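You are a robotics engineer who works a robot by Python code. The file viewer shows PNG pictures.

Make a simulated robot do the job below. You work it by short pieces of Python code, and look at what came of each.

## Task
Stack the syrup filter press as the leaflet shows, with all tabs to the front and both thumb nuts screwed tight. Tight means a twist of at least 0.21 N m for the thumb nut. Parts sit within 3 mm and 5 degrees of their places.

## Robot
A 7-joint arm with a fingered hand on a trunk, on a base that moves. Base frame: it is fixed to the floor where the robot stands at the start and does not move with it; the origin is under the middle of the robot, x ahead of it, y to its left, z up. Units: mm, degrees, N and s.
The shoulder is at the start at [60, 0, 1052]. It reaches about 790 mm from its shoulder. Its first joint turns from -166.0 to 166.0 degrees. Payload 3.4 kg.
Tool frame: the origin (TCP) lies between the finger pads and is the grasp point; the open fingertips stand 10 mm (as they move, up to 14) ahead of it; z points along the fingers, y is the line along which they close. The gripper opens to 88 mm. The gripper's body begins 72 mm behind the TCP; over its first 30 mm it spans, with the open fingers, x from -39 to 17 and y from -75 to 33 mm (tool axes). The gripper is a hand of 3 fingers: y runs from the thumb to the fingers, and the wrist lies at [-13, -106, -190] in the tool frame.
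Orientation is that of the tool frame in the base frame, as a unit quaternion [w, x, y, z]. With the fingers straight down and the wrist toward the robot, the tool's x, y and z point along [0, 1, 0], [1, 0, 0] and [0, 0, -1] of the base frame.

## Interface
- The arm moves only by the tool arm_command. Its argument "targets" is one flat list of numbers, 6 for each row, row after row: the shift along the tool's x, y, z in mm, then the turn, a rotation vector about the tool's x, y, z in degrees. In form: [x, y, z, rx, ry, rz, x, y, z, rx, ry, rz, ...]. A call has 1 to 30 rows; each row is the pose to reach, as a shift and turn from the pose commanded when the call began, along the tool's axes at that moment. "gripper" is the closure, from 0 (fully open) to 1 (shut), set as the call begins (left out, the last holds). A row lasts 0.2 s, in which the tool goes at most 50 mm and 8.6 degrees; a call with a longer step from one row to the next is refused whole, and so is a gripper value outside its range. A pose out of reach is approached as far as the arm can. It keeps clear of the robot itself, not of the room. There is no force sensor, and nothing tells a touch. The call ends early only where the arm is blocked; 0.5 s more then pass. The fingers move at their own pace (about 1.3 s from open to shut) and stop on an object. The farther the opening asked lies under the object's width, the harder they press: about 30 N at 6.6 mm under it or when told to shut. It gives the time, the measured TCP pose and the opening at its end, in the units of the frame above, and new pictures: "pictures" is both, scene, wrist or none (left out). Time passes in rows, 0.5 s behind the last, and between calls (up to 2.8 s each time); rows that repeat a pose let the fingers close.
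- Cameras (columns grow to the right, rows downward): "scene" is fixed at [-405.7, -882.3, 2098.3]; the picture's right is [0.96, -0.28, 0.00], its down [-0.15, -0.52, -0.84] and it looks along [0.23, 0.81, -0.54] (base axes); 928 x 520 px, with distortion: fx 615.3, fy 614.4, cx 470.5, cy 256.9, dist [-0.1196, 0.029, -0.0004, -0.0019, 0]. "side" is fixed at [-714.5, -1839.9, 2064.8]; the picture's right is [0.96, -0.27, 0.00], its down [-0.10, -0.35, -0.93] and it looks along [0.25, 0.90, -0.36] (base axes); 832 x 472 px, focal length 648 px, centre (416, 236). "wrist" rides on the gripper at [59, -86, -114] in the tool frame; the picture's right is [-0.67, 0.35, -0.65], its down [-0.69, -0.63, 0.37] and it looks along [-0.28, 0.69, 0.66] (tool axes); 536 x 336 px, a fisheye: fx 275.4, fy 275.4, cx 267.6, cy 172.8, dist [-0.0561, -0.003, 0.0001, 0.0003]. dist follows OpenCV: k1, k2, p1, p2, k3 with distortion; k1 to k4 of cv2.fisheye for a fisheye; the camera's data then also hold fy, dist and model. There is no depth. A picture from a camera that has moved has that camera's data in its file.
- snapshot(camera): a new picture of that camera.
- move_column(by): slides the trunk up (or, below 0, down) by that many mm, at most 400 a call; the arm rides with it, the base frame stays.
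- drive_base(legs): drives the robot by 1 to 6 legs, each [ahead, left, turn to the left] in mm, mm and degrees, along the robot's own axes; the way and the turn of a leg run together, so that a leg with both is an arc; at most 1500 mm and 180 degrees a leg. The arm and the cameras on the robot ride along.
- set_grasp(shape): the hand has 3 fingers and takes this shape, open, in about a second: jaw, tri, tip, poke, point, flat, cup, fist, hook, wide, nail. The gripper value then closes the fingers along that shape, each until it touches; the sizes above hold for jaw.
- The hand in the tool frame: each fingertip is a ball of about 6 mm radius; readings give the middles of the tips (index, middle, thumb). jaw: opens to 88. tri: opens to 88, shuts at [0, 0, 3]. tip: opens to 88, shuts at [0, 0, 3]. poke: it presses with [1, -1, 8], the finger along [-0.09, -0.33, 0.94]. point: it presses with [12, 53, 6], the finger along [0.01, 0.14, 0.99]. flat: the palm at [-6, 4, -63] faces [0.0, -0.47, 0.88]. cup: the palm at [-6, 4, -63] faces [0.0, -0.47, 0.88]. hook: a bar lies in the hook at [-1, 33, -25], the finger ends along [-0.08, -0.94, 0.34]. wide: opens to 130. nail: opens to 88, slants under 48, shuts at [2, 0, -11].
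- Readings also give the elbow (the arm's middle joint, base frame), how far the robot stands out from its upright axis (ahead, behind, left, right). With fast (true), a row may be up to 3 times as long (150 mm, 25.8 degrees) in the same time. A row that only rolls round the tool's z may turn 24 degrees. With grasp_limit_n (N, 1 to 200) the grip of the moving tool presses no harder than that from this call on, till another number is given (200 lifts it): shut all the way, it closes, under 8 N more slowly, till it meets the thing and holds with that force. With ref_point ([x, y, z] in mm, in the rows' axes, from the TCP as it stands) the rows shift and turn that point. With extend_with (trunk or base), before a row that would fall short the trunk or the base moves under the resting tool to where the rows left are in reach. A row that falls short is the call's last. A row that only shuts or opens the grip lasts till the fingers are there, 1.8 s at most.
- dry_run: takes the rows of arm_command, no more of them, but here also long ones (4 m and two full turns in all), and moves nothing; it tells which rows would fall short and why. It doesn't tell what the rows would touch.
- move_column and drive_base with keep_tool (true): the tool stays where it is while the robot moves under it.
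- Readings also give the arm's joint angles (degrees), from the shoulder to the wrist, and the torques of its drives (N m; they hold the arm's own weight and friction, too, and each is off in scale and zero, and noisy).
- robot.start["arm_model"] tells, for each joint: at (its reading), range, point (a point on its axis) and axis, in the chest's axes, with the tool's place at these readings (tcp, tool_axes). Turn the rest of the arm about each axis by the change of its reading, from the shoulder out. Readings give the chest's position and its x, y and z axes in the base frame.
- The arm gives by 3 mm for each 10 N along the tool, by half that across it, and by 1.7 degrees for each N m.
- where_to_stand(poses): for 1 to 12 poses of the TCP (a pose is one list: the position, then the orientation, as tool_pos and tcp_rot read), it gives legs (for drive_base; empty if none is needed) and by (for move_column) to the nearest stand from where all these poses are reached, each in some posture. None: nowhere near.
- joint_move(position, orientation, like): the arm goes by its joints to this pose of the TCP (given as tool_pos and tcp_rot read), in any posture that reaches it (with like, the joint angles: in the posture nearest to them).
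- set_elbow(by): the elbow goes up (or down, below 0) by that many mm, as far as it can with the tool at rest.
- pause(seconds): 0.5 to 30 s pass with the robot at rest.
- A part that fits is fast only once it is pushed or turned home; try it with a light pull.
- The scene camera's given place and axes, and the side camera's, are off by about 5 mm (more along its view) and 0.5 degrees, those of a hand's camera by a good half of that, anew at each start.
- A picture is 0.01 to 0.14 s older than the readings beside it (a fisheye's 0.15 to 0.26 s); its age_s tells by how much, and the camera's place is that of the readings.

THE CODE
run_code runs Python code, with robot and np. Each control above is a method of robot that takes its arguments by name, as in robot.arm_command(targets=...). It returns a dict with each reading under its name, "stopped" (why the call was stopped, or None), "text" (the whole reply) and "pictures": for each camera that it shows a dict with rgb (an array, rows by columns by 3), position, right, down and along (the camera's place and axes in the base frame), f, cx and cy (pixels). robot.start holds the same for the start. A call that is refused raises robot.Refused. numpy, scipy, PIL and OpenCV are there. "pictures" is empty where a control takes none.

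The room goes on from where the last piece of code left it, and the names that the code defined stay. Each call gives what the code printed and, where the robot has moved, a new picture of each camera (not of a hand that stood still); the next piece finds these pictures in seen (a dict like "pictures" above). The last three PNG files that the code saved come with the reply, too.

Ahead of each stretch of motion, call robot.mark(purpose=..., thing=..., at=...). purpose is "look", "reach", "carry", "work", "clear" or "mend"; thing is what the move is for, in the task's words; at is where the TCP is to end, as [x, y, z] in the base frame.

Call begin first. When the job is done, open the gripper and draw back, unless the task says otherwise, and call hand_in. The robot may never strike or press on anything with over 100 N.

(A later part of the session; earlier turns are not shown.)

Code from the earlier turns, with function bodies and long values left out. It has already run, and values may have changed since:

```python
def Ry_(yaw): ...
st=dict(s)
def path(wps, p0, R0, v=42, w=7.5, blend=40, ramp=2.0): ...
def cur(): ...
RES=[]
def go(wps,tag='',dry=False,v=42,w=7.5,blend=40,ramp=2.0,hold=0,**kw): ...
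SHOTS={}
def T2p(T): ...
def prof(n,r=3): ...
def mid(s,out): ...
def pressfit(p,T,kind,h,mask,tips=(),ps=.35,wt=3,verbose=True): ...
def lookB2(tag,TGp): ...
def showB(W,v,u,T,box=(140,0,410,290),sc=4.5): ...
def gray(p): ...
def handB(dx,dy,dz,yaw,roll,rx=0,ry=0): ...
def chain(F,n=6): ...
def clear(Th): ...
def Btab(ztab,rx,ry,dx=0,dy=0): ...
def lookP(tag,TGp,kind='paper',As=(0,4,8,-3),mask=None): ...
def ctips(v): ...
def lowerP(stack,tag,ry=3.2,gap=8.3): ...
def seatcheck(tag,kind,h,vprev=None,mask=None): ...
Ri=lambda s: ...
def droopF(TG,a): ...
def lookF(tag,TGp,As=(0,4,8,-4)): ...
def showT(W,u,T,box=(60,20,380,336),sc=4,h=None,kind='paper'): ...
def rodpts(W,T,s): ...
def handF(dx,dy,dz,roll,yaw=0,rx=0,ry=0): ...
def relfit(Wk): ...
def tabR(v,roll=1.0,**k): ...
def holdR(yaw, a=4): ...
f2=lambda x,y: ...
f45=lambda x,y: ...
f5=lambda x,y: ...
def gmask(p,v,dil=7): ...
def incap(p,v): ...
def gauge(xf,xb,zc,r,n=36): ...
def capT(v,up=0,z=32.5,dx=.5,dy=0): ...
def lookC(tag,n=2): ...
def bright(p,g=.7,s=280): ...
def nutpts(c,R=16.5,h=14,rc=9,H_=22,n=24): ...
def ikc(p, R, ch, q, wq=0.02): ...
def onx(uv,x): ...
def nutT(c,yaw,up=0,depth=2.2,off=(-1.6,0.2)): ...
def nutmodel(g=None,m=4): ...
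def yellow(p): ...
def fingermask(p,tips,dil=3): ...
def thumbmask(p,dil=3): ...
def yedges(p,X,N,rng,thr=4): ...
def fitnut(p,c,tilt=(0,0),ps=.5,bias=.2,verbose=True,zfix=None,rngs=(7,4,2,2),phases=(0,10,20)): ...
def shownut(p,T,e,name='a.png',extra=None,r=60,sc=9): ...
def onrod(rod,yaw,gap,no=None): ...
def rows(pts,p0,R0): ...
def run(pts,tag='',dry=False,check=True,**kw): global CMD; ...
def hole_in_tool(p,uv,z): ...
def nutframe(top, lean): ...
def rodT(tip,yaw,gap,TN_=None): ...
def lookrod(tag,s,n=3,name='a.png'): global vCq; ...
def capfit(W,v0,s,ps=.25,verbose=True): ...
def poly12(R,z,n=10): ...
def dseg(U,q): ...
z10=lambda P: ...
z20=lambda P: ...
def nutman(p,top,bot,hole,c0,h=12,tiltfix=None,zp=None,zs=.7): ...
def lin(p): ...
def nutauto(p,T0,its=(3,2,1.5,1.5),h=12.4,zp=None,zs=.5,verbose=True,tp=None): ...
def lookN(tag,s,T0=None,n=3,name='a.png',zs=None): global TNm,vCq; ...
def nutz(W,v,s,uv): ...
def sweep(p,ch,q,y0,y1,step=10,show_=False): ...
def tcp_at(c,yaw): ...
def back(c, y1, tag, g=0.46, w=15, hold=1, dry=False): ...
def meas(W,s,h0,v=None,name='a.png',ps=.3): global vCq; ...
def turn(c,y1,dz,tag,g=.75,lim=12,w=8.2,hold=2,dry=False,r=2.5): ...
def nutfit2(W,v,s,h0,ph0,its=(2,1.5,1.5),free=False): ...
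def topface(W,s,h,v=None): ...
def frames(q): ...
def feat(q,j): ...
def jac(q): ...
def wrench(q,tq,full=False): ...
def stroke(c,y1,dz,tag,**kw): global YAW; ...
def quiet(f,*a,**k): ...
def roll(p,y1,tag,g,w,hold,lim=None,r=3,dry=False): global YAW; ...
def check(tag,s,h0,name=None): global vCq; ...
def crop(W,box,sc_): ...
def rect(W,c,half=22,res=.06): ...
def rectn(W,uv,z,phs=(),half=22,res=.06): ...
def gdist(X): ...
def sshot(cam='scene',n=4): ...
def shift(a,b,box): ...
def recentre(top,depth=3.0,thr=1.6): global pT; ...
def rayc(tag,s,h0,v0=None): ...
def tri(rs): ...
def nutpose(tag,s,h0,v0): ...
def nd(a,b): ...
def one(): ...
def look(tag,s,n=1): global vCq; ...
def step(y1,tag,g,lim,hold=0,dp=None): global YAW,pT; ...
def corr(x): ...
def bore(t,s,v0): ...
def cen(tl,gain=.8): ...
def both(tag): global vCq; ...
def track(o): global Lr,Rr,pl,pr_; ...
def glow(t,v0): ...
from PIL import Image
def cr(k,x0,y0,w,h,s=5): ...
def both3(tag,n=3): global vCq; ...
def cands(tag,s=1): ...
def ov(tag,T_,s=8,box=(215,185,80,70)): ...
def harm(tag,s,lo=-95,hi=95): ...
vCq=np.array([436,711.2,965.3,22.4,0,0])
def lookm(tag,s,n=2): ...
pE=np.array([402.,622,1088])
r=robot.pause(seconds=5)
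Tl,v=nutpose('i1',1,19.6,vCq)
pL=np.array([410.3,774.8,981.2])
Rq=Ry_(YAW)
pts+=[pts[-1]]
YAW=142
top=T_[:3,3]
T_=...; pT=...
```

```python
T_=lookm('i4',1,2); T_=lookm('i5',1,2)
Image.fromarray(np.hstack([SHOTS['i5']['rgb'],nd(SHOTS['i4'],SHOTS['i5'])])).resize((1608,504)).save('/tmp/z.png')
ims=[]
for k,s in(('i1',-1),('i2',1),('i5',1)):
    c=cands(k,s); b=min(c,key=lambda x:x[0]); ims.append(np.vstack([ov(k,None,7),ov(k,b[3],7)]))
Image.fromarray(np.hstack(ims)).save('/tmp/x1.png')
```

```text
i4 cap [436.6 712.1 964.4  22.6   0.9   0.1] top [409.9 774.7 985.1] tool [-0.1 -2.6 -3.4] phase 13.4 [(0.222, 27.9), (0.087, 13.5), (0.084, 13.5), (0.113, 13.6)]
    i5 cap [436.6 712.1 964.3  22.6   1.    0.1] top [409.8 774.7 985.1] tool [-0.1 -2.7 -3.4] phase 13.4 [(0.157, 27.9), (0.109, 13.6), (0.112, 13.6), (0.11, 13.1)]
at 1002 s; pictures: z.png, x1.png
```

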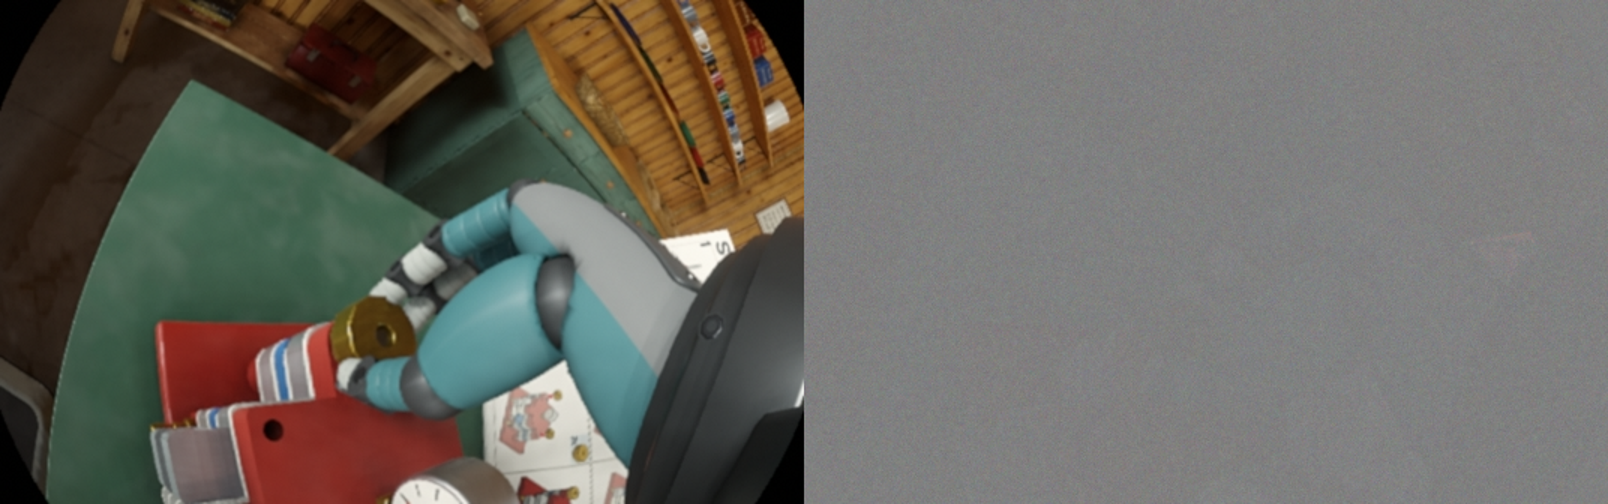

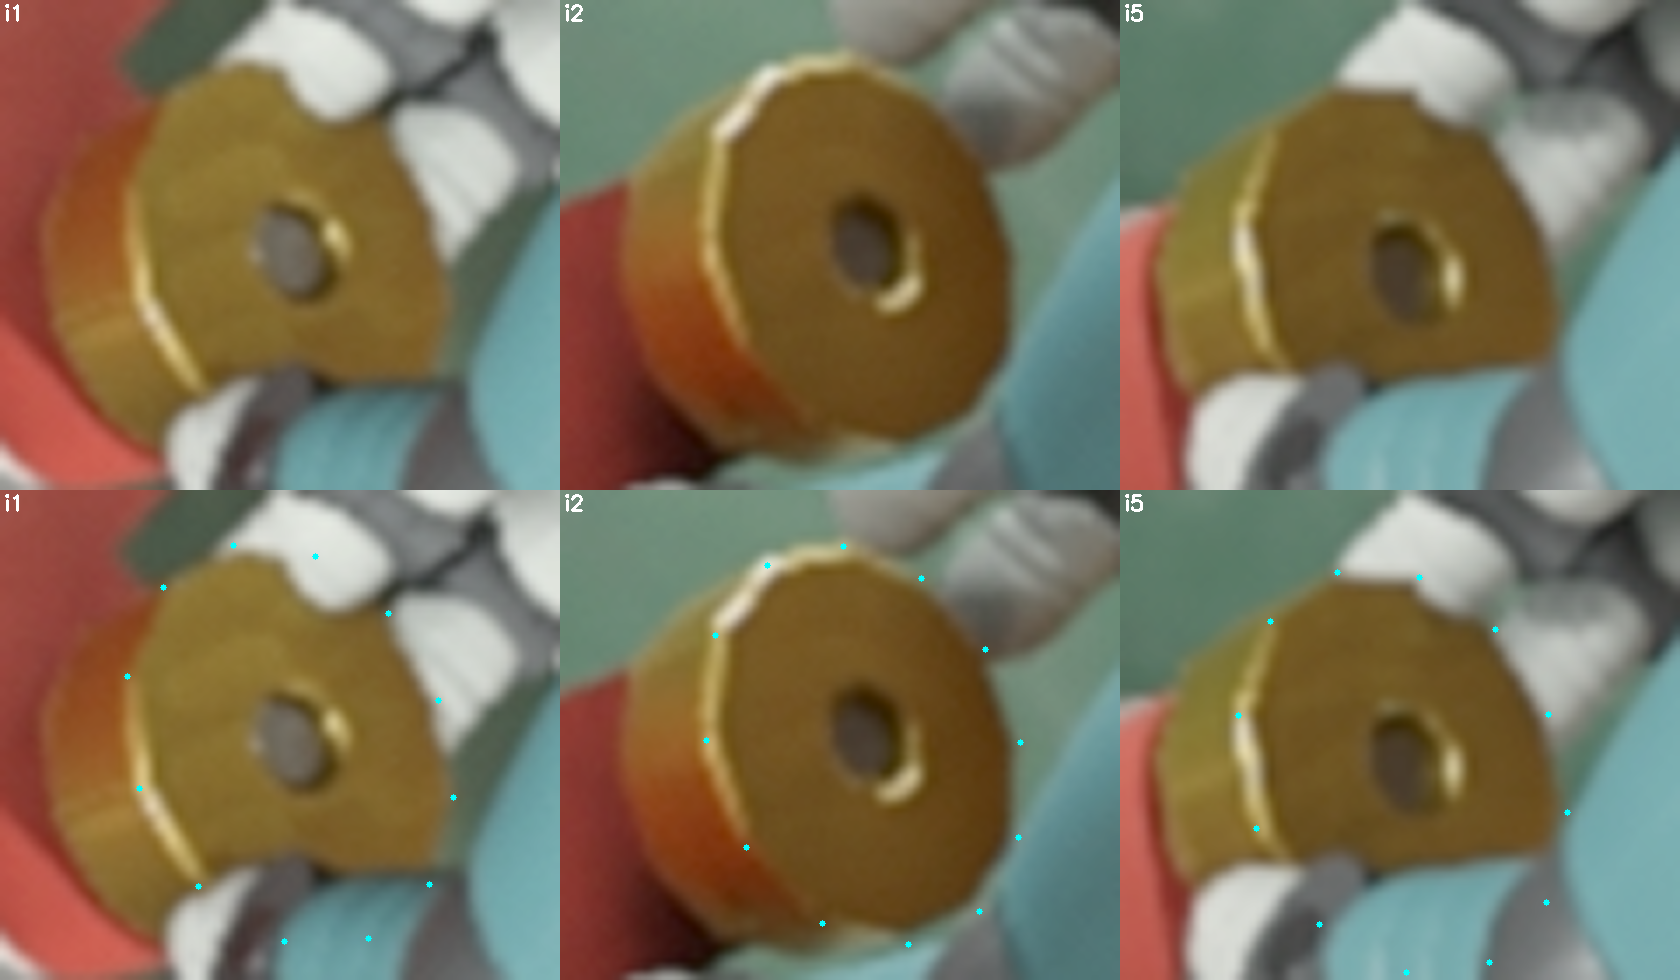

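```python
pN=np.array([410.5,775.0,981.0])
robot.mark(purpose="mend", thing="thumb nut", at=[float(x) for x in pN])
p_=cur()[0]; pts=[(p_,Ry_(70))]*2+[(p_+(pN-p_)*u,Ry_(70+50*u)) for u in prof(8,2)]+[(pN,Ry_(120))]
quiet(run,pts,'backL18',gripper=.5); YAW=120; pT=pN.copy()
print(st['clock'],RES[-1][1].round(1),st['grip_width'],st['joint angles'])
T_=lookm('i6',1,2); T_=lookm('i7',1,2)
Image.fromarray(np.hstack([SHOTS['i7']['rgb'],nd(SHOTS['i6'],SHOTS['i7'])])).resize((1608,504)).save('/tmp/z.png')
```

```text
1005.6 [ 1.2  0.9  0.8  0.2 -0.2 -0.5] 43.1 [-153.8, -65.4, -92.4, 85.9, -31.8, 72.3, -66.3]
    i6 cap [437.9 711.6 965.5  22.3   0.    0.1] top [412.1 775.1 985.1] tool [ 0.  -0.9 -3.3] phase 13.3 [(0.093, 13.3), (-0.016, 13.1), (-0.016, 13.0), (-0.012, 12.6)]
    i7 cap [437.9 711.6 965.6  22.3   0.    0.1] top [412.2 775.  985.1] tool [ 0.  -1.  -3.3] phase 13.1 [(0.016, 12.8), (0.009, 12.9), (0.009, 13.1), (0.01, 13.1)]
at 1006 s; pictures: scene, wrist, side, z.png
```

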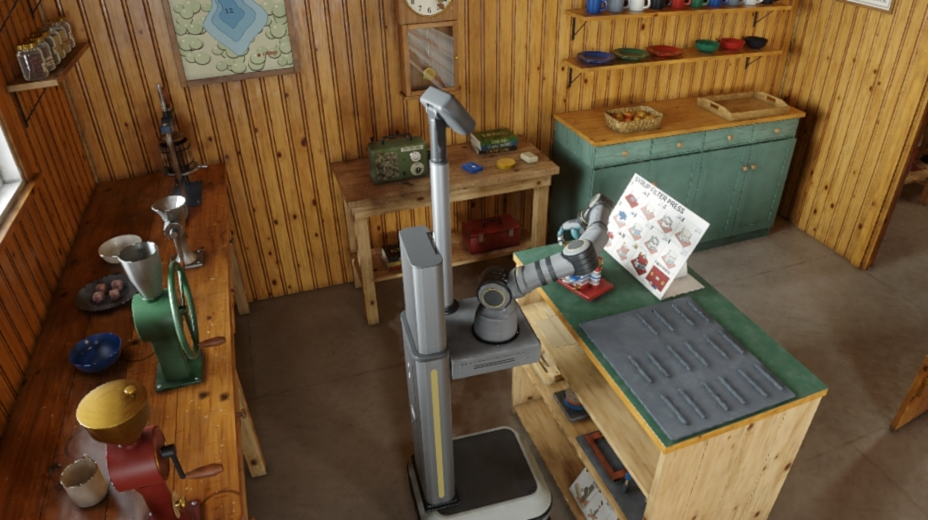

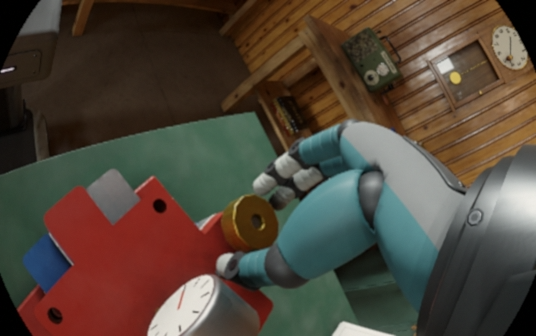

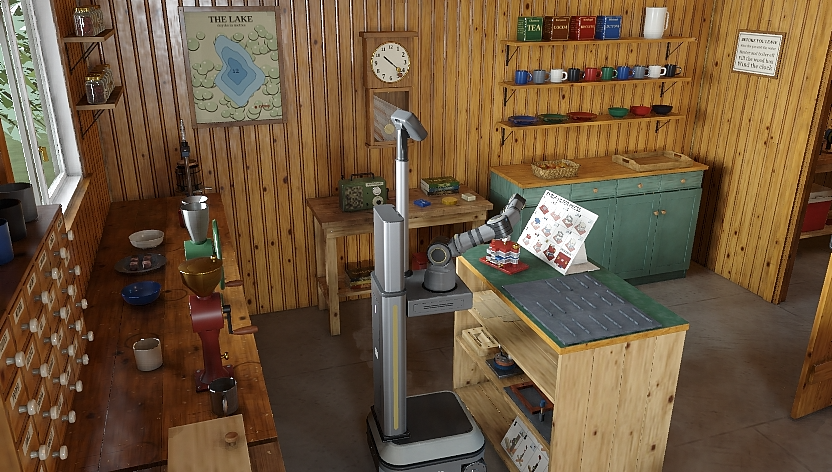

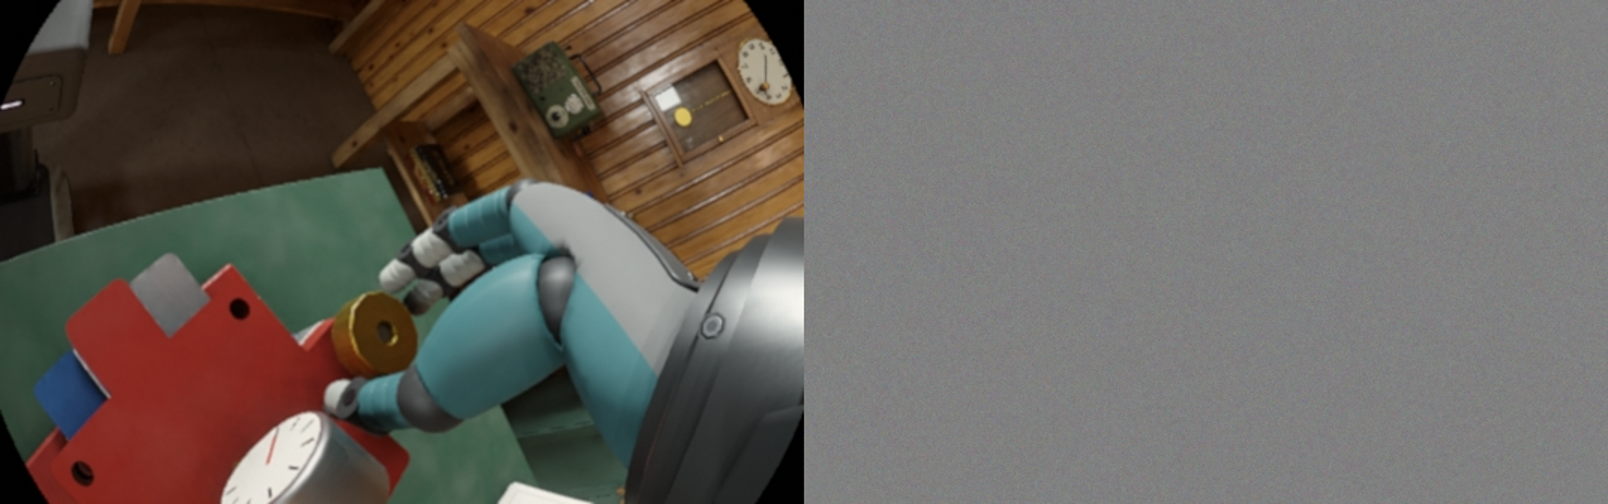

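```python
pT=np.array([411.2,774.8,980.8])
robot.mark(purpose="work", thing="thumb nut", at=[float(x) for x in pT])
x=step(90,'kL1',.78,17,hold=4)
T_=lookm('i8',1,2); print(st['joint torques'])
c=cands('i8',1); b=min(c,key=lambda x:x[0]); Image.fromarray(np.hstack([ov('i8',None,7),ov('i8',b[3],7)])).save('/tmp/x1.png')
```

```text
kL1 t 1008.3 yaw 90 dev [ 1.3  0.  -0.2] w 22.8 F [ 0.4  0.3 -0.8] Mz -0.13 tips [[4.6, 18.1, 3.7], [-9.3, 15.8, 3.7], [-0.5, -17.1, 1.8]]
    i8 cap [436.8 710.9 965.2  22.    0.1   0.1] top [411.  774.3 984.8] tool [ 1.5 -0.6 -4.2] phase 29.8 [(-0.014, 29.3), (-0.016, 29.5), (0.115, 16.0), (-0.015, 29.6)]
[0.06, 6.86, 6.45, -3.32, 0.24, -0.39, 0.11]
at 1008 s; pictures: scene, wrist, side, x1.png
```

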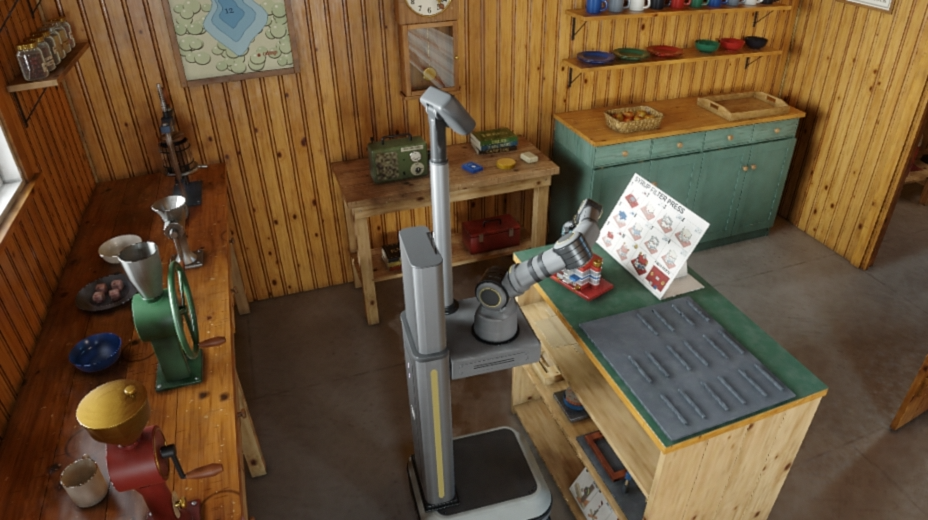

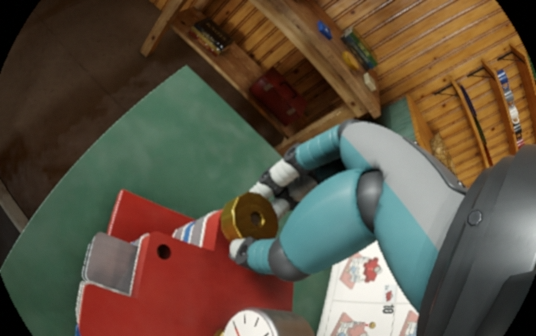

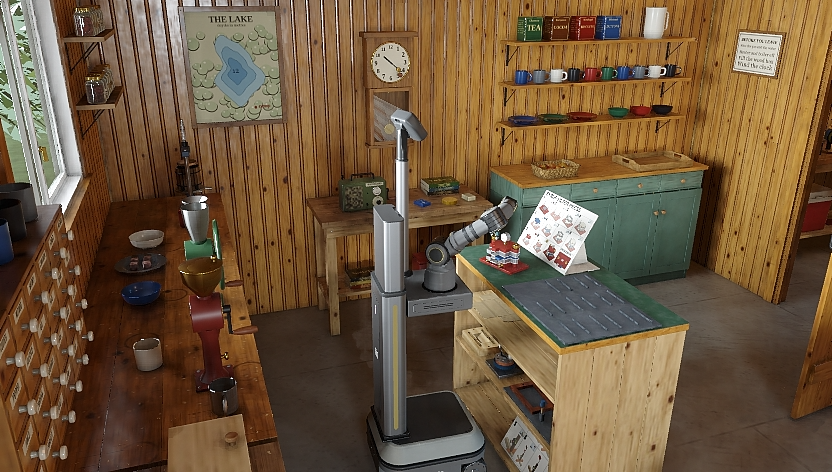

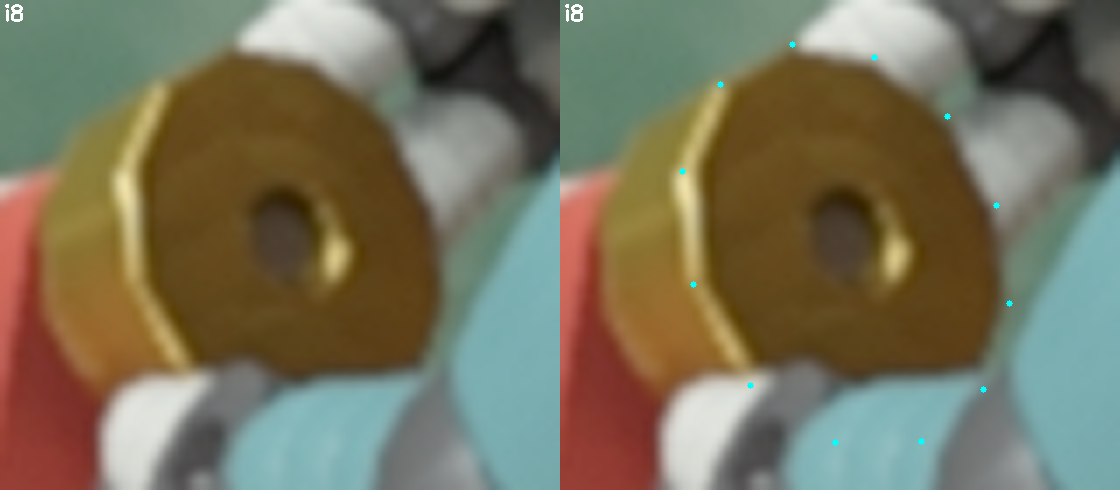

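```python
pT=np.array([410.6,774.5,980.8])
x=step(76,'kL2',.78,17)
T_=lookm('i9',1,2); print(st['joint torques'])
c=cands('i9',1); b=min(c,key=lambda x:x[0]); Image.fromarray(np.hstack([ov('i9',None,7),ov('i9',b[3],7)])).save('/tmp/x1.png')
```

```text
kL2 t 1009.3 yaw 76 dev [ 1.3 -0.1  1.2] w 20.6 F [-1.7 -0.7  1.3] Mz -0.2 tips [[6.5, 17.2, 2.9], [-10.0, 15.8, 3.1], [-2.4, -16.3, 1.8]]
    i9 cap [436.5 711.1 965.6  22.5   0.7   0.1] top [410.1 774.1 985.9] tool [ 1.7 -0.7 -3.9] phase 28.1 [(-0.045, 28.2), (0.002, 28.6), (0.04, 25.9), (0.003, 28.6)]
[0.12, 6.05, 6.31, -3.43, 0.5, -0.25, 0.22]
at 1010 s; pictures: scene, wrist, side, x1.png
```

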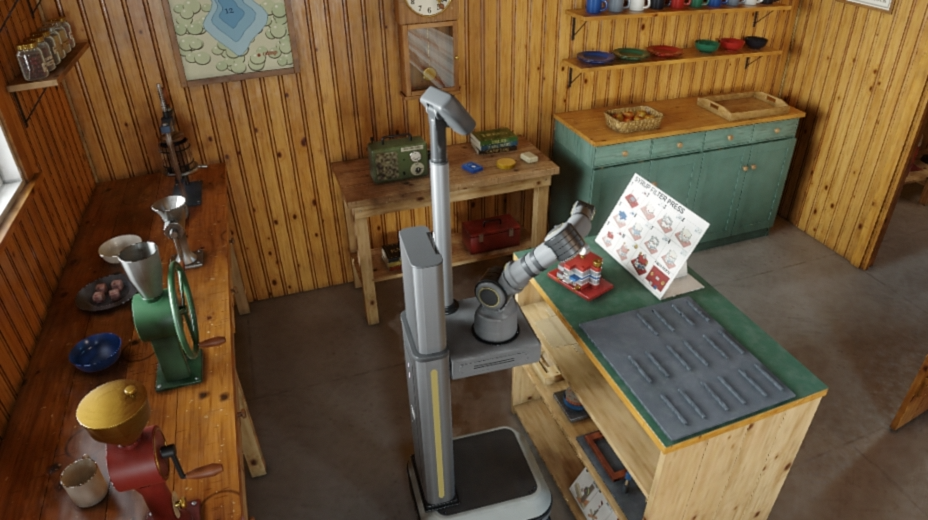

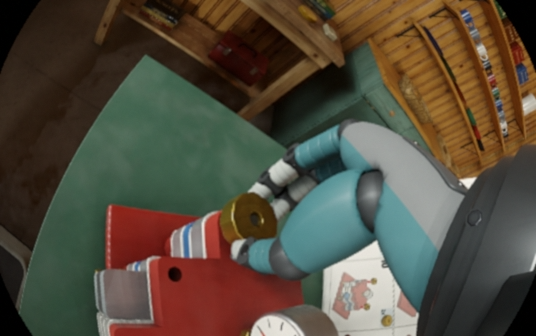

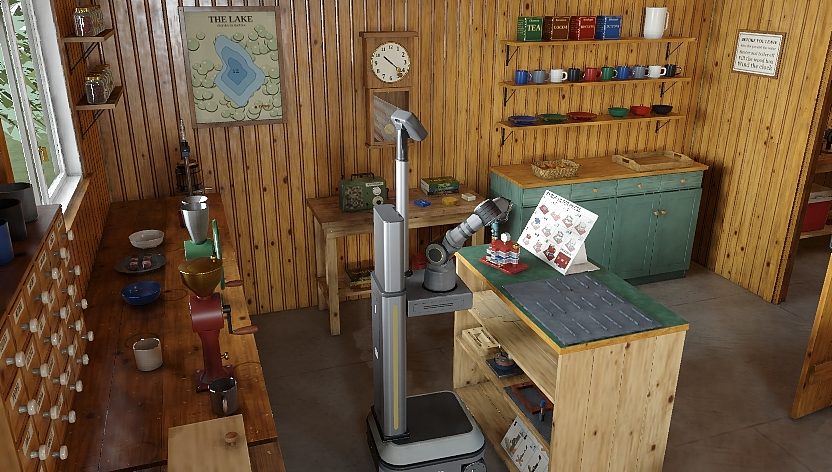

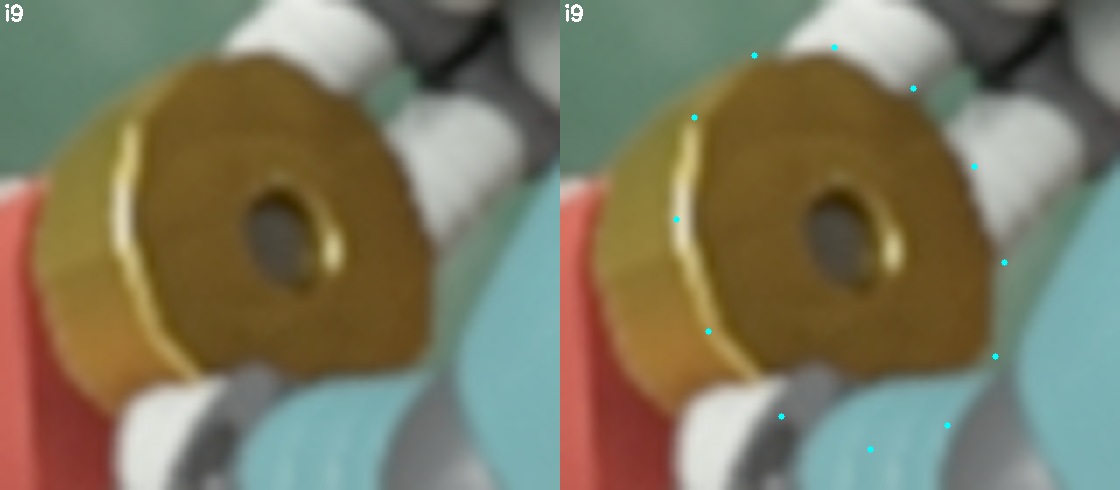

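```python
pN=np.array([409.5,774.3,980.8])
robot.mark(purpose="work", thing="thumb nut", at=[float(x) for x in pN])
quiet(run,[(pT,Ry_(80))],'easeL'); 
pts=[(pT,Ry_(80))]*2+[(pT+(pN-pT)*u,Ry_(80+16*u)) for u in(.35,.75,1.)]
quiet(run,pts,'backL19',gripper=.52); YAW=96; pT=pN.copy()
print(st['clock'],RES[-1][1].round(1),st['grip_width'])
T_=lookm('j0',1,1); top=T_[:3,3]; print(pT,top)
x=step(74,'kL3',.79,19,hold=4)
T_=lookm('j1',1,2); print(st['joint torques'])
```

```text
1013.1 [ 2.8  0.5  0.   0.1 -0.1 -0.3] 40.9
    j0 cap [438.  711.5 963.8  22.7   0.9  -0.1] top [411.6 774.5 984.5] tool [ 0.7 -0.2 -3.7] phase 29.8 [(0.104, 28.6), (0.076, 27.7), (0.055, 17.3), (0.093, 28.6)]
[409.5 774.3 980.8] [411.57 774.52 984.45]
kL3 t 1015.6 yaw 74 dev [-0.8 -0.3 -0.8] w 23.5 F [2.6 1.4 1.3] Mz -0.27 tips [[6.5, 18.3, 3.4], [-10.2, 18.0, 1.8], [-5.4, -16.3, 2.5]]
    j1 cap [435.8 711.1 964.2  22.7   0.8   0. ] top [409.3 774.  984.6] tool [-0.6  0.1 -4.6] phase 28.7 [(-0.078, 28.7), (-0.078, 28.8), (0.067, 7.6), (-0.073, 28.9)]
[0.31, 6.05, 5.9, -5.73, 0.11, -1.07, 0.21]
at 1016 s; pictures: scene, wrist, side
```

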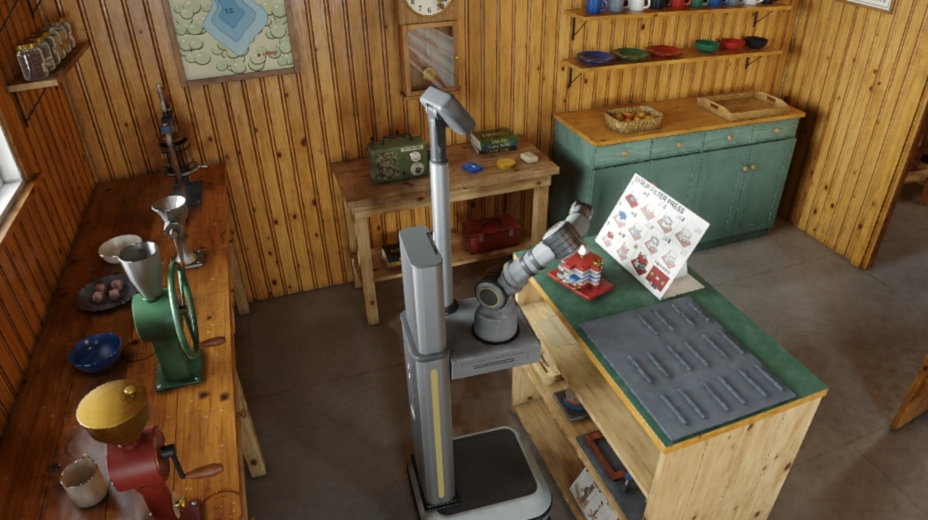

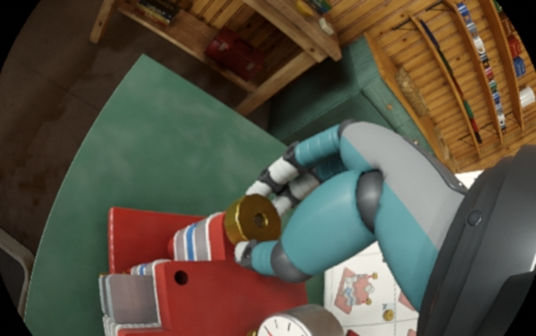

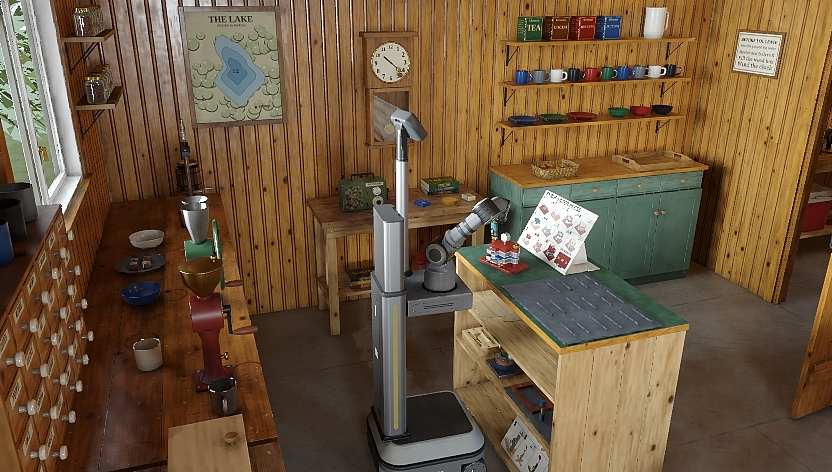

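```python
pE=np.array([402.,622,1088])
robot.mark(purpose="clear", thing="thumb nut", at=[float(x) for x in pE])
quiet(run,[(pT,Ry_(78)),(pT,Ry_(81))],'easeL2'); YAW=81
x,sd,_=wrench(np.array(st['joint angles']),st['joint torques']); print(st['clock'],RES[-1][1].round(1),x.round(2),st['fingertips'])
quiet(run,[(pT,Ry_(YAW))]*3,'relL9',gripper=.48); print(st['clock'])
T_=lookm('j2',1,2)
r=robot.pause(seconds=5); print(r['clock'])
T_=lookm('j3',1,2)
Image.fromarray(np.hstack([SHOTS['j3']['rgb'],nd(SHOTS['j2'],SHOTS['j3'])])).resize((1608,504)).save('/tmp/z.png')
```

```text
1016.6 [ 2.3  0.1 -0.3  0.1 -0.1  0.1] [-1.46  1.6  -0.55 -0.01  0.03 -0.09] [[4.6, 17.8, 3.2], [-9.9, 16.4, 1.6], [-0.6, -17.3, 3.2]]
1018.4
    j2 cap [436.9 711.  965.8  22.3   0.    0. ] top [410.7 774.6 985.4] tool [ 0.1  0.2 -4.9] phase 3.3 [(-0.036, 3.0), (-0.036, 3.0), (-0.009, 1.9), (-0.041, 3.0)]
1023.4
    j3 cap [436.9 711.  965.8  22.3   0.    0. ] top [410.6 774.6 985.4] tool [ 0.2  0.2 -4.9] phase 3.1 [(-0.026, 2.8), (-0.027, 2.9), (0.171, 9.9), (0.06, 2.9)]
at 1023 s; pictures: scene, wrist, side, z.png
```

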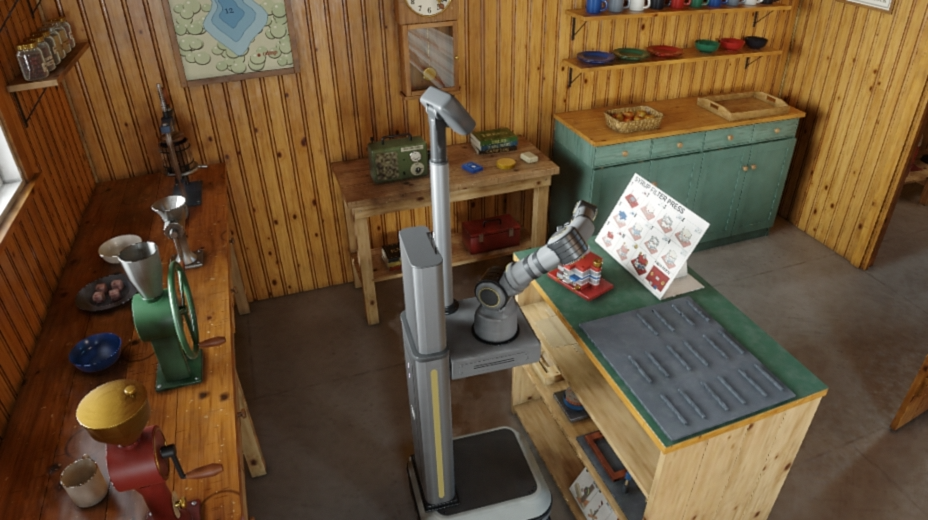

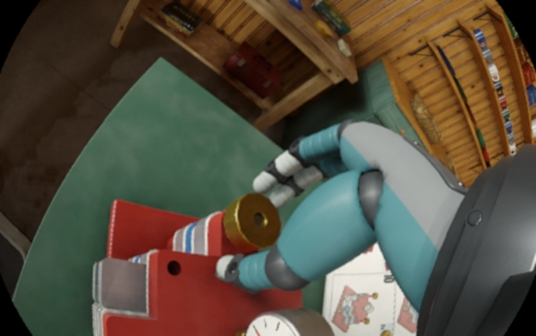

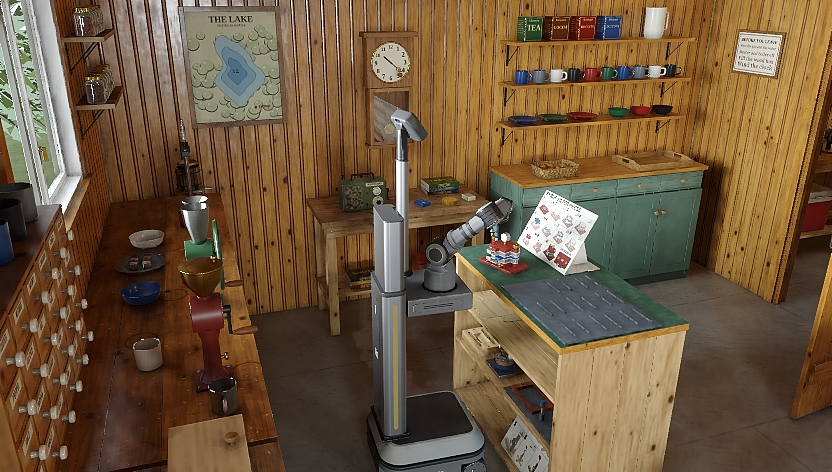

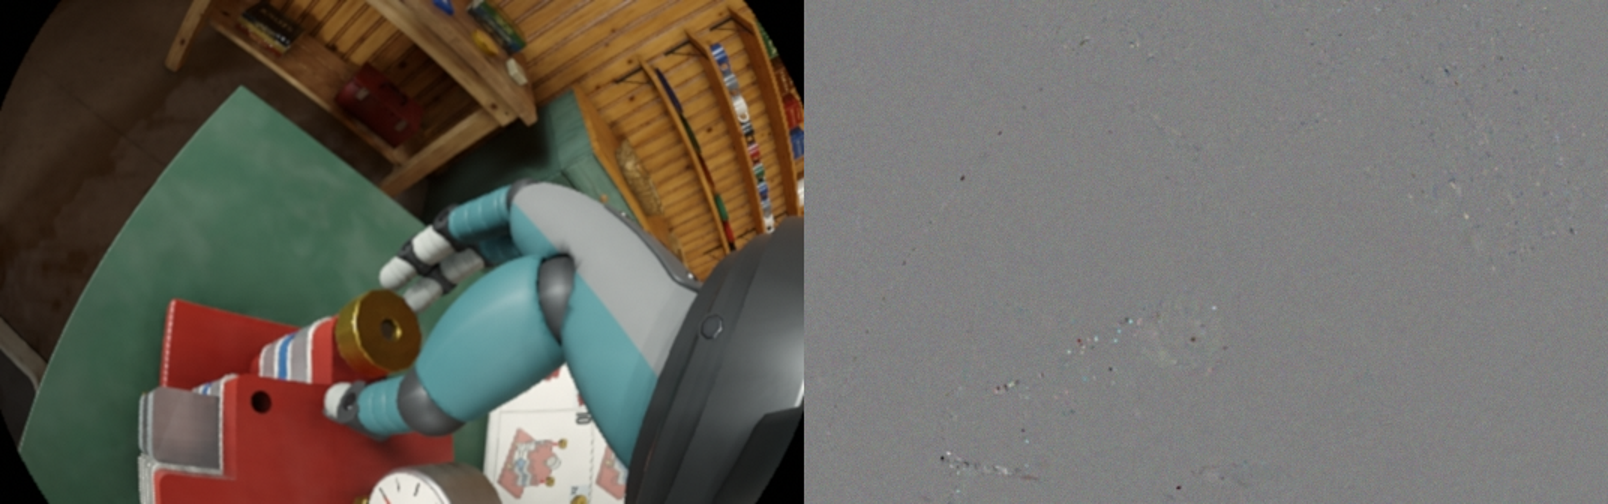

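```python
Rq=Ry_(YAW); up=path([(pT+[0,0,76],Rq)],pT,Rq,v=30,ramp=1.5)
quiet(run,up,'upL9',gripper=.48); print(st['clock'],RES[-1][1].round(1))
go([(pE,Ry_(32))],'away3',gripper=0,hold=1); YAW=32
vCq=np.array([435.,711,965.3,22.3,0,0])
o=both3('l0',6); print(*[f'| {"L" if s>0 else "R"} '+' '.join(f'{q:6.2f}' for q in harm('l0',s)) for s in(1,-1)])
```

```text
1024.9 [ 0.8 -2.3  1.1  0.1 -0.1 -0.3]
away3 | t 1027.2 cmd [ 402.  622. 1088.] [32.  0.  0.] dev [-0.6 -1.3 -1.5  0.2  0.  -0.3] w 82.8 q [-79.7, -35.5, -51.1, 120.8, -31.4, 47.2, 7.5] tq [0.1, 0.97, 4.05, -5.09, -0.05, -0.43, 0.05] 
l0 L 0.1 R 20.0 cap [435.6 713.3 965.8  22.7   0.1  -0.4] top [408.9 776.6 985.5] [461.  651.2 985.3]
| L  28.62   0.17   0.09   0.13  95.00 | R  16.24   0.09   0.05  19.97  71.00
at 1027 s; pictures: scene, wrist, side
```

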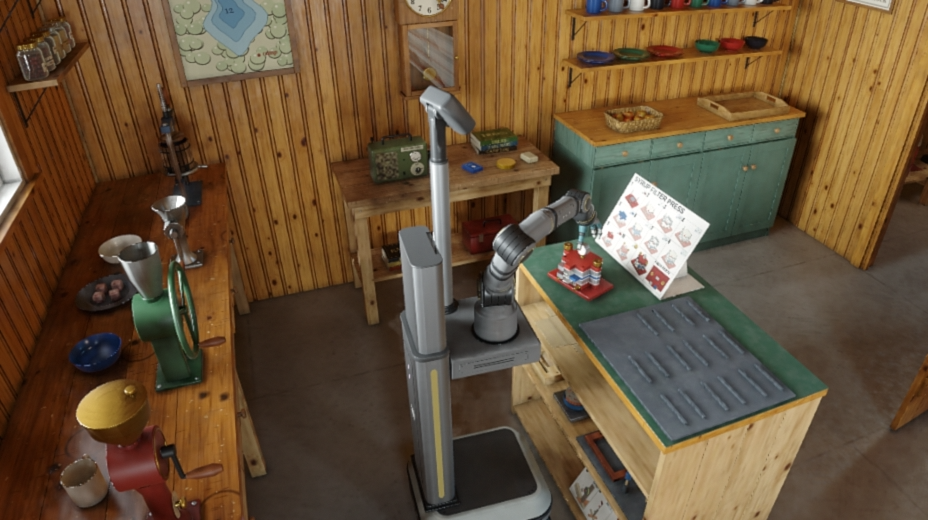

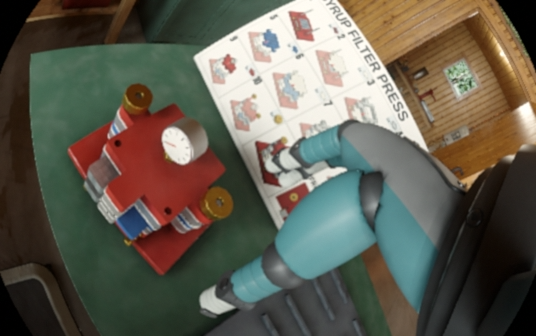

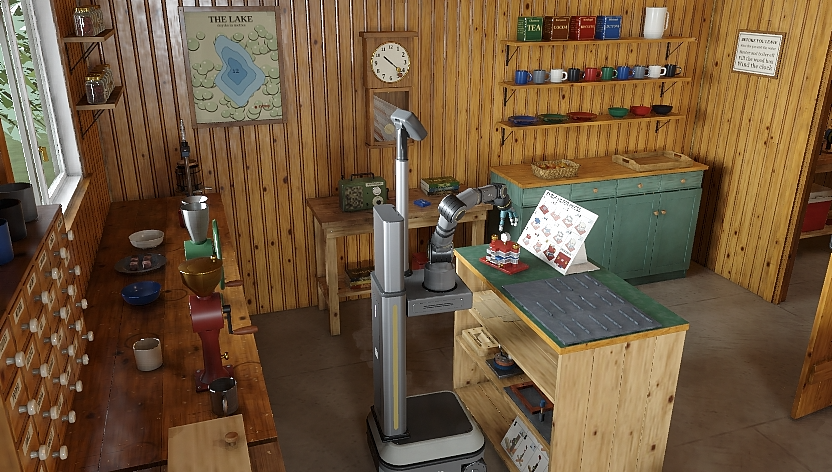

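```python
pT=np.array([461.5,648.8,980.8])
robot.mark(purpose="mend", thing="thumb nut", at=[float(x) for x in pT])
quiet(go,[(pT+[0,0,45],Ry_(58)),(pT,Ry_(62))],'toR6',gripper=.5,v=30,blend=25,ramp=1.5,hold=2); YAW=62
print(st['clock'],RES[-1][1].round(1),st['grip_width'],st['joint angles'])
vCq=np.array([436.2,711.1,965.3,22.3,0,0])
T_=lookm('m0',-1,4); T_=lookm('m0',1,1)
ims=[]
for k in('g4','m0'):
    c=cands(k,-1); b=min(c,key=lambda x:x[0]); ims.append(np.vstack([ov(k,None,7),ov(k,b[3],7)]))
Image.fromarray(np.hstack(ims)).save('/tmp/x1.png')
```

```text
1029.2 [-1.  -1.8  1.6 -0.1  0.1 -0.5] 43.3 [-118.3, -48.6, -90.6, 110.5, -34.0, 42.0, -27.2]
    m0 cap [435.4 711.1 965.9  22.3   0.3  -0.1] top [460.9 649.  985. ] tool [ 0.5  1.9 -2.6] phase 15.0 [(0.023, 20.4), (-0.003, 14.6), (0.003, 14.4), (0.002, 14.6)]
    m0 cap [435.4 711.1 965.9  22.3   0.3  -0.1] top [409.2 774.3 985.8] tool [105.8  87.4  -3.5] phase 26.0 [(-0.207, 26.2), (-0.196, 4.8), (-0.151, 9.4), (-0.212, 25.8)]
at 1029 s; pictures: scene, wrist, side, x1.png
```

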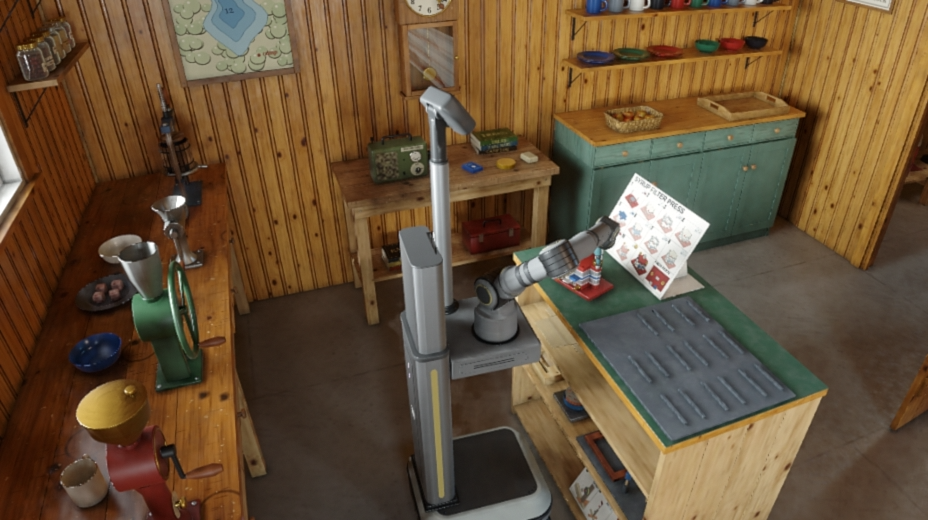

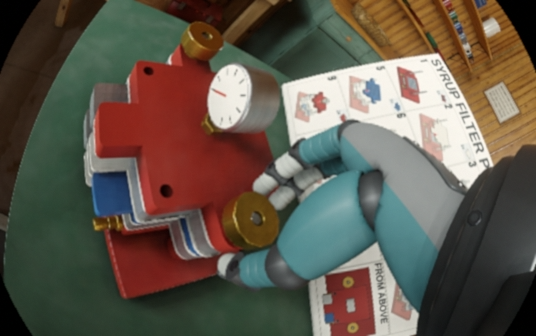

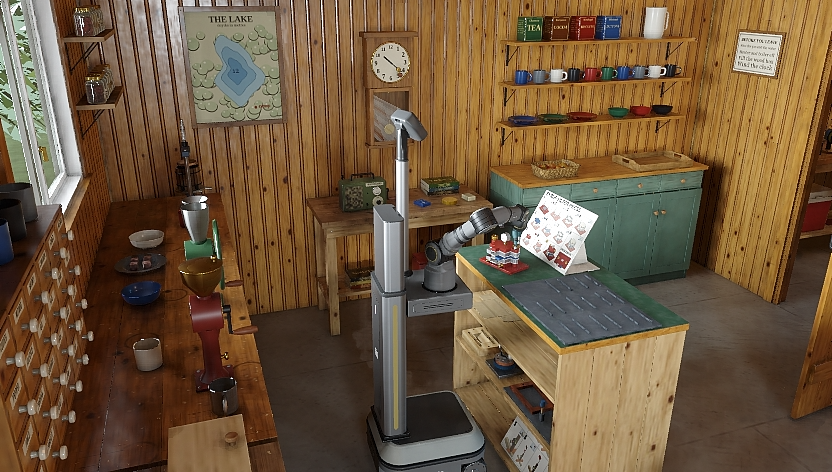

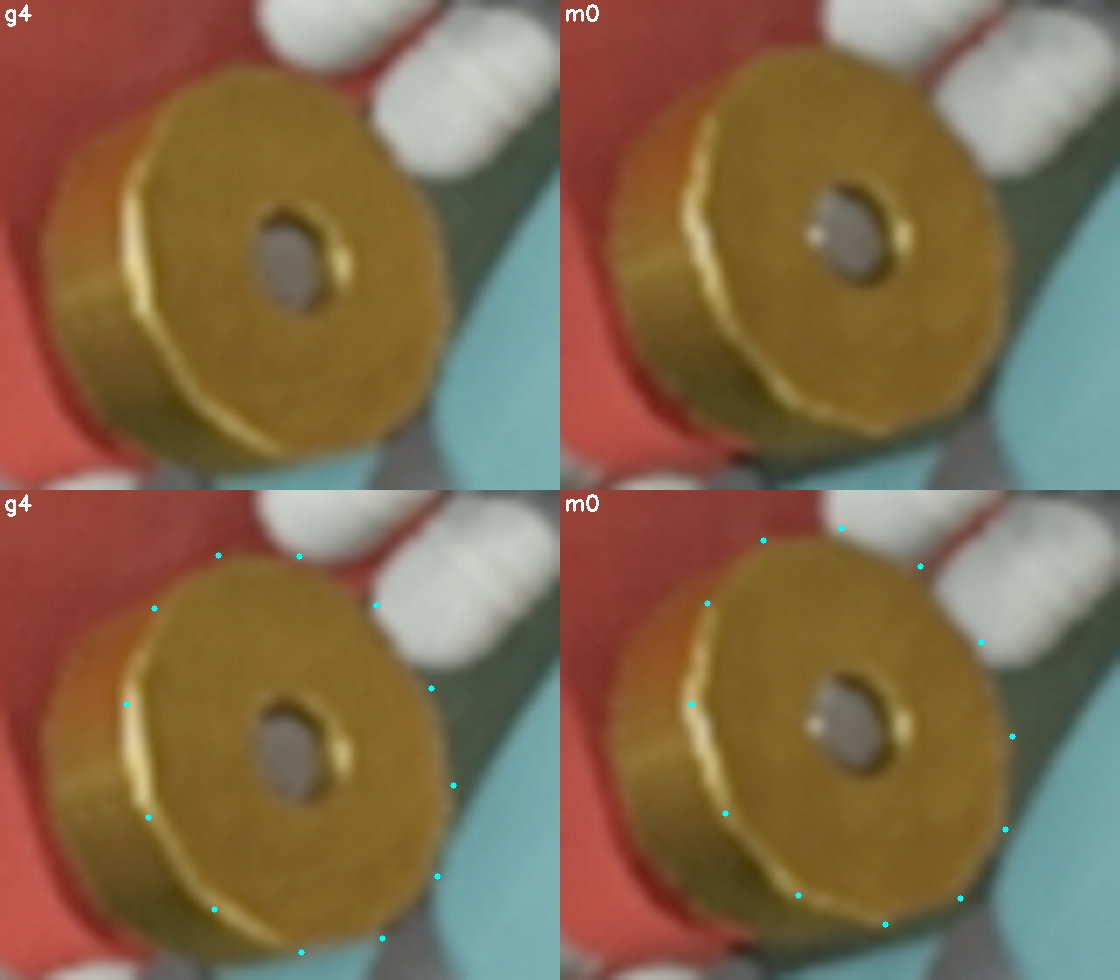

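```python
pT=np.array([461.3,648.9,980.6])
robot.mark(purpose="work", thing="thumb nut", at=[float(x) for x in pT])
x=step(41,'kR3',.79,19,hold=4); print(st['joint torques'])
T_=lookm('m1',-1,3); T_=lookm('m1',1,1)
c=cands('m1',-1); b=min(c,key=lambda x:x[0]); Image.fromarray(np.hstack([ov('m1',None,7),ov('m1',b[3],7)])).save('/tmp/x1.png')
```

```text
kR3 t 1031.7 yaw 41 dev [-1.1 -0.3  0.1] w 22.1 F [ 3.4 -1.1 -0.2] Mz -0.28 tips [[7.6, 17.0, 3.4], [-9.0, 18.5, 2.6], [-5.3, -17.3, 2.1]]
[0.79, 4.42, 3.19, -6.62, -0.3, -0.68, 0.17]
    m1 cap [435.7 711.  964.8  22.3   0.4  -0. ] top [460.8 648.3 983.9] tool [-0.6  0.3 -3.2] phase 10.9 [(0.141, 10.0), (0.13, 11.2), (0.122, 12.2), (0.119, 12.1)]
    m1 cap [435.7 711.  964.8  22.3   0.4  -0. ] top [409.9 774.9 984.1] tool [128.3  45.1  -3. ] phase 29.8 [(-0.241, 29.7), (-0.24, 29.6), (-0.242, 29.8), (-0.242, 29.7)]
at 1032 s; pictures: scene, wrist, side, x1.png
```

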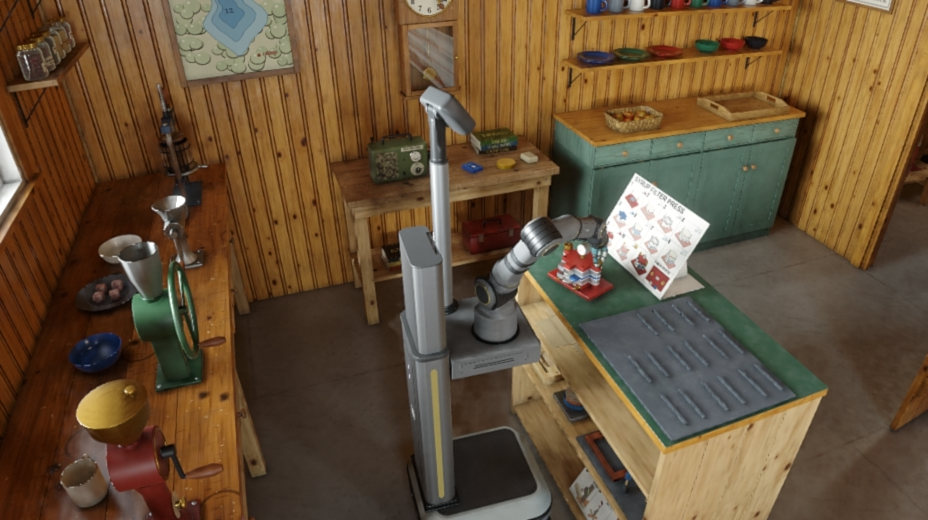

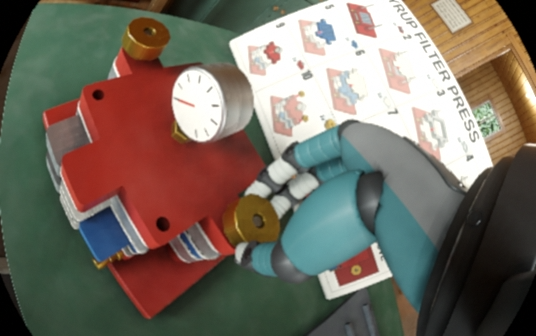

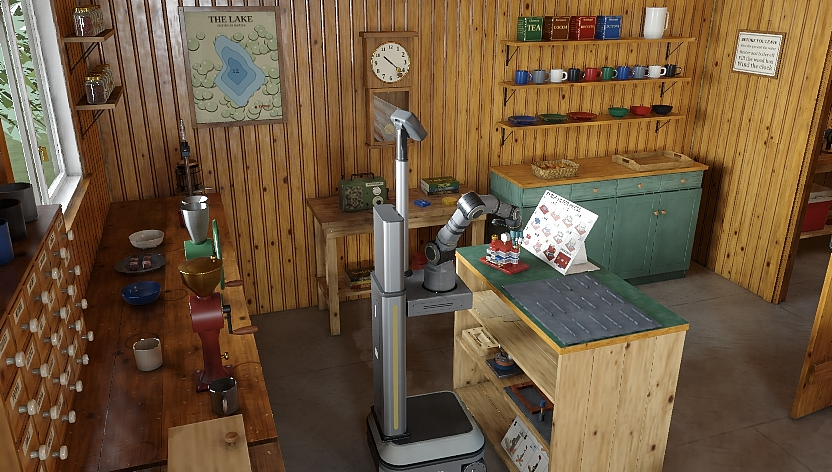

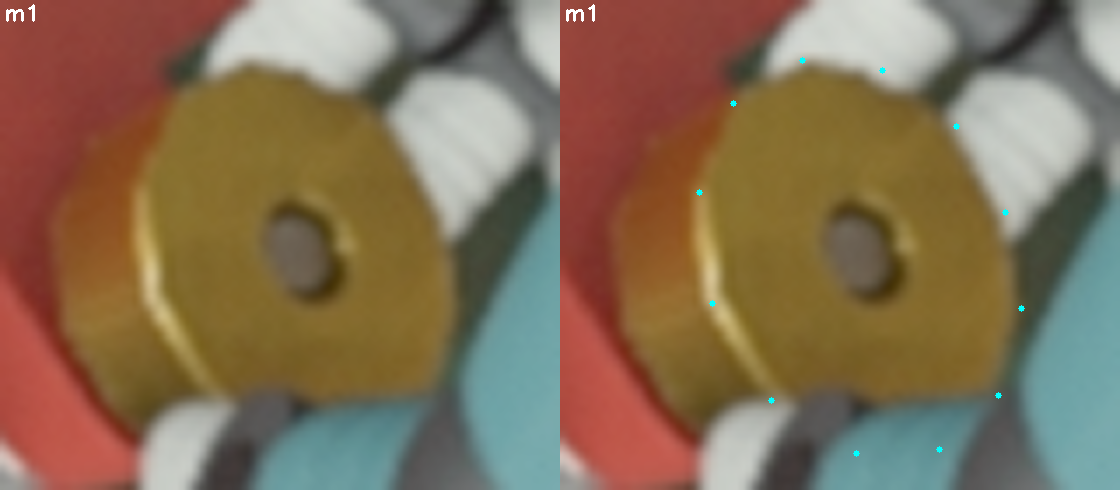

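```python
x=step(32,'kR4',.79,19,dp=np.array([-.3,0,0])); print(st['joint torques'])
T_=lookm('m2',-1,3); T_=lookm('m2',1,1)
c=cands('m2',-1); b=min(c,key=lambda x:x[0]); Image.fromarray(np.hstack([ov('m2',None,7),ov('m2',b[3],7)])).save('/tmp/x1.png')
```

```text
kR4 t 1032.6 yaw 32 dev [-0.7 -0.1 -0.1] w 22.5 F [ 2.2 -0.8 -1.9] Mz -0.39 tips [[5.8, 17.6, 3.4], [-10.1, 18.7, 3.1], [-3.2, -17.3, 2.0]]
[0.96, 3.31, 2.01, -5.33, 0.06, -0.43, 0.29]
    m2 cap [436.  711.4 964.8  22.3   0.5  -0.1] top [460.6 648.6 983.8] tool [-0.3  0.1 -3.3] phase 25.6 [(0.087, 25.4), (0.08, 26.4), (0.094, 19.1), (0.085, 25.3)]
    m2 cap [435.8 711.7 964.9  22.4   0.5  -0.1] top [409.8 775.7 983.8] tool [134.3  24.6  -3. ] phase 0.4 [(-0.238, 0.2), (-0.193, 29.2), (-0.211, 28.9), (-0.23, 0.6)]
at 1033 s; pictures: scene, wrist, side, x1.png
```

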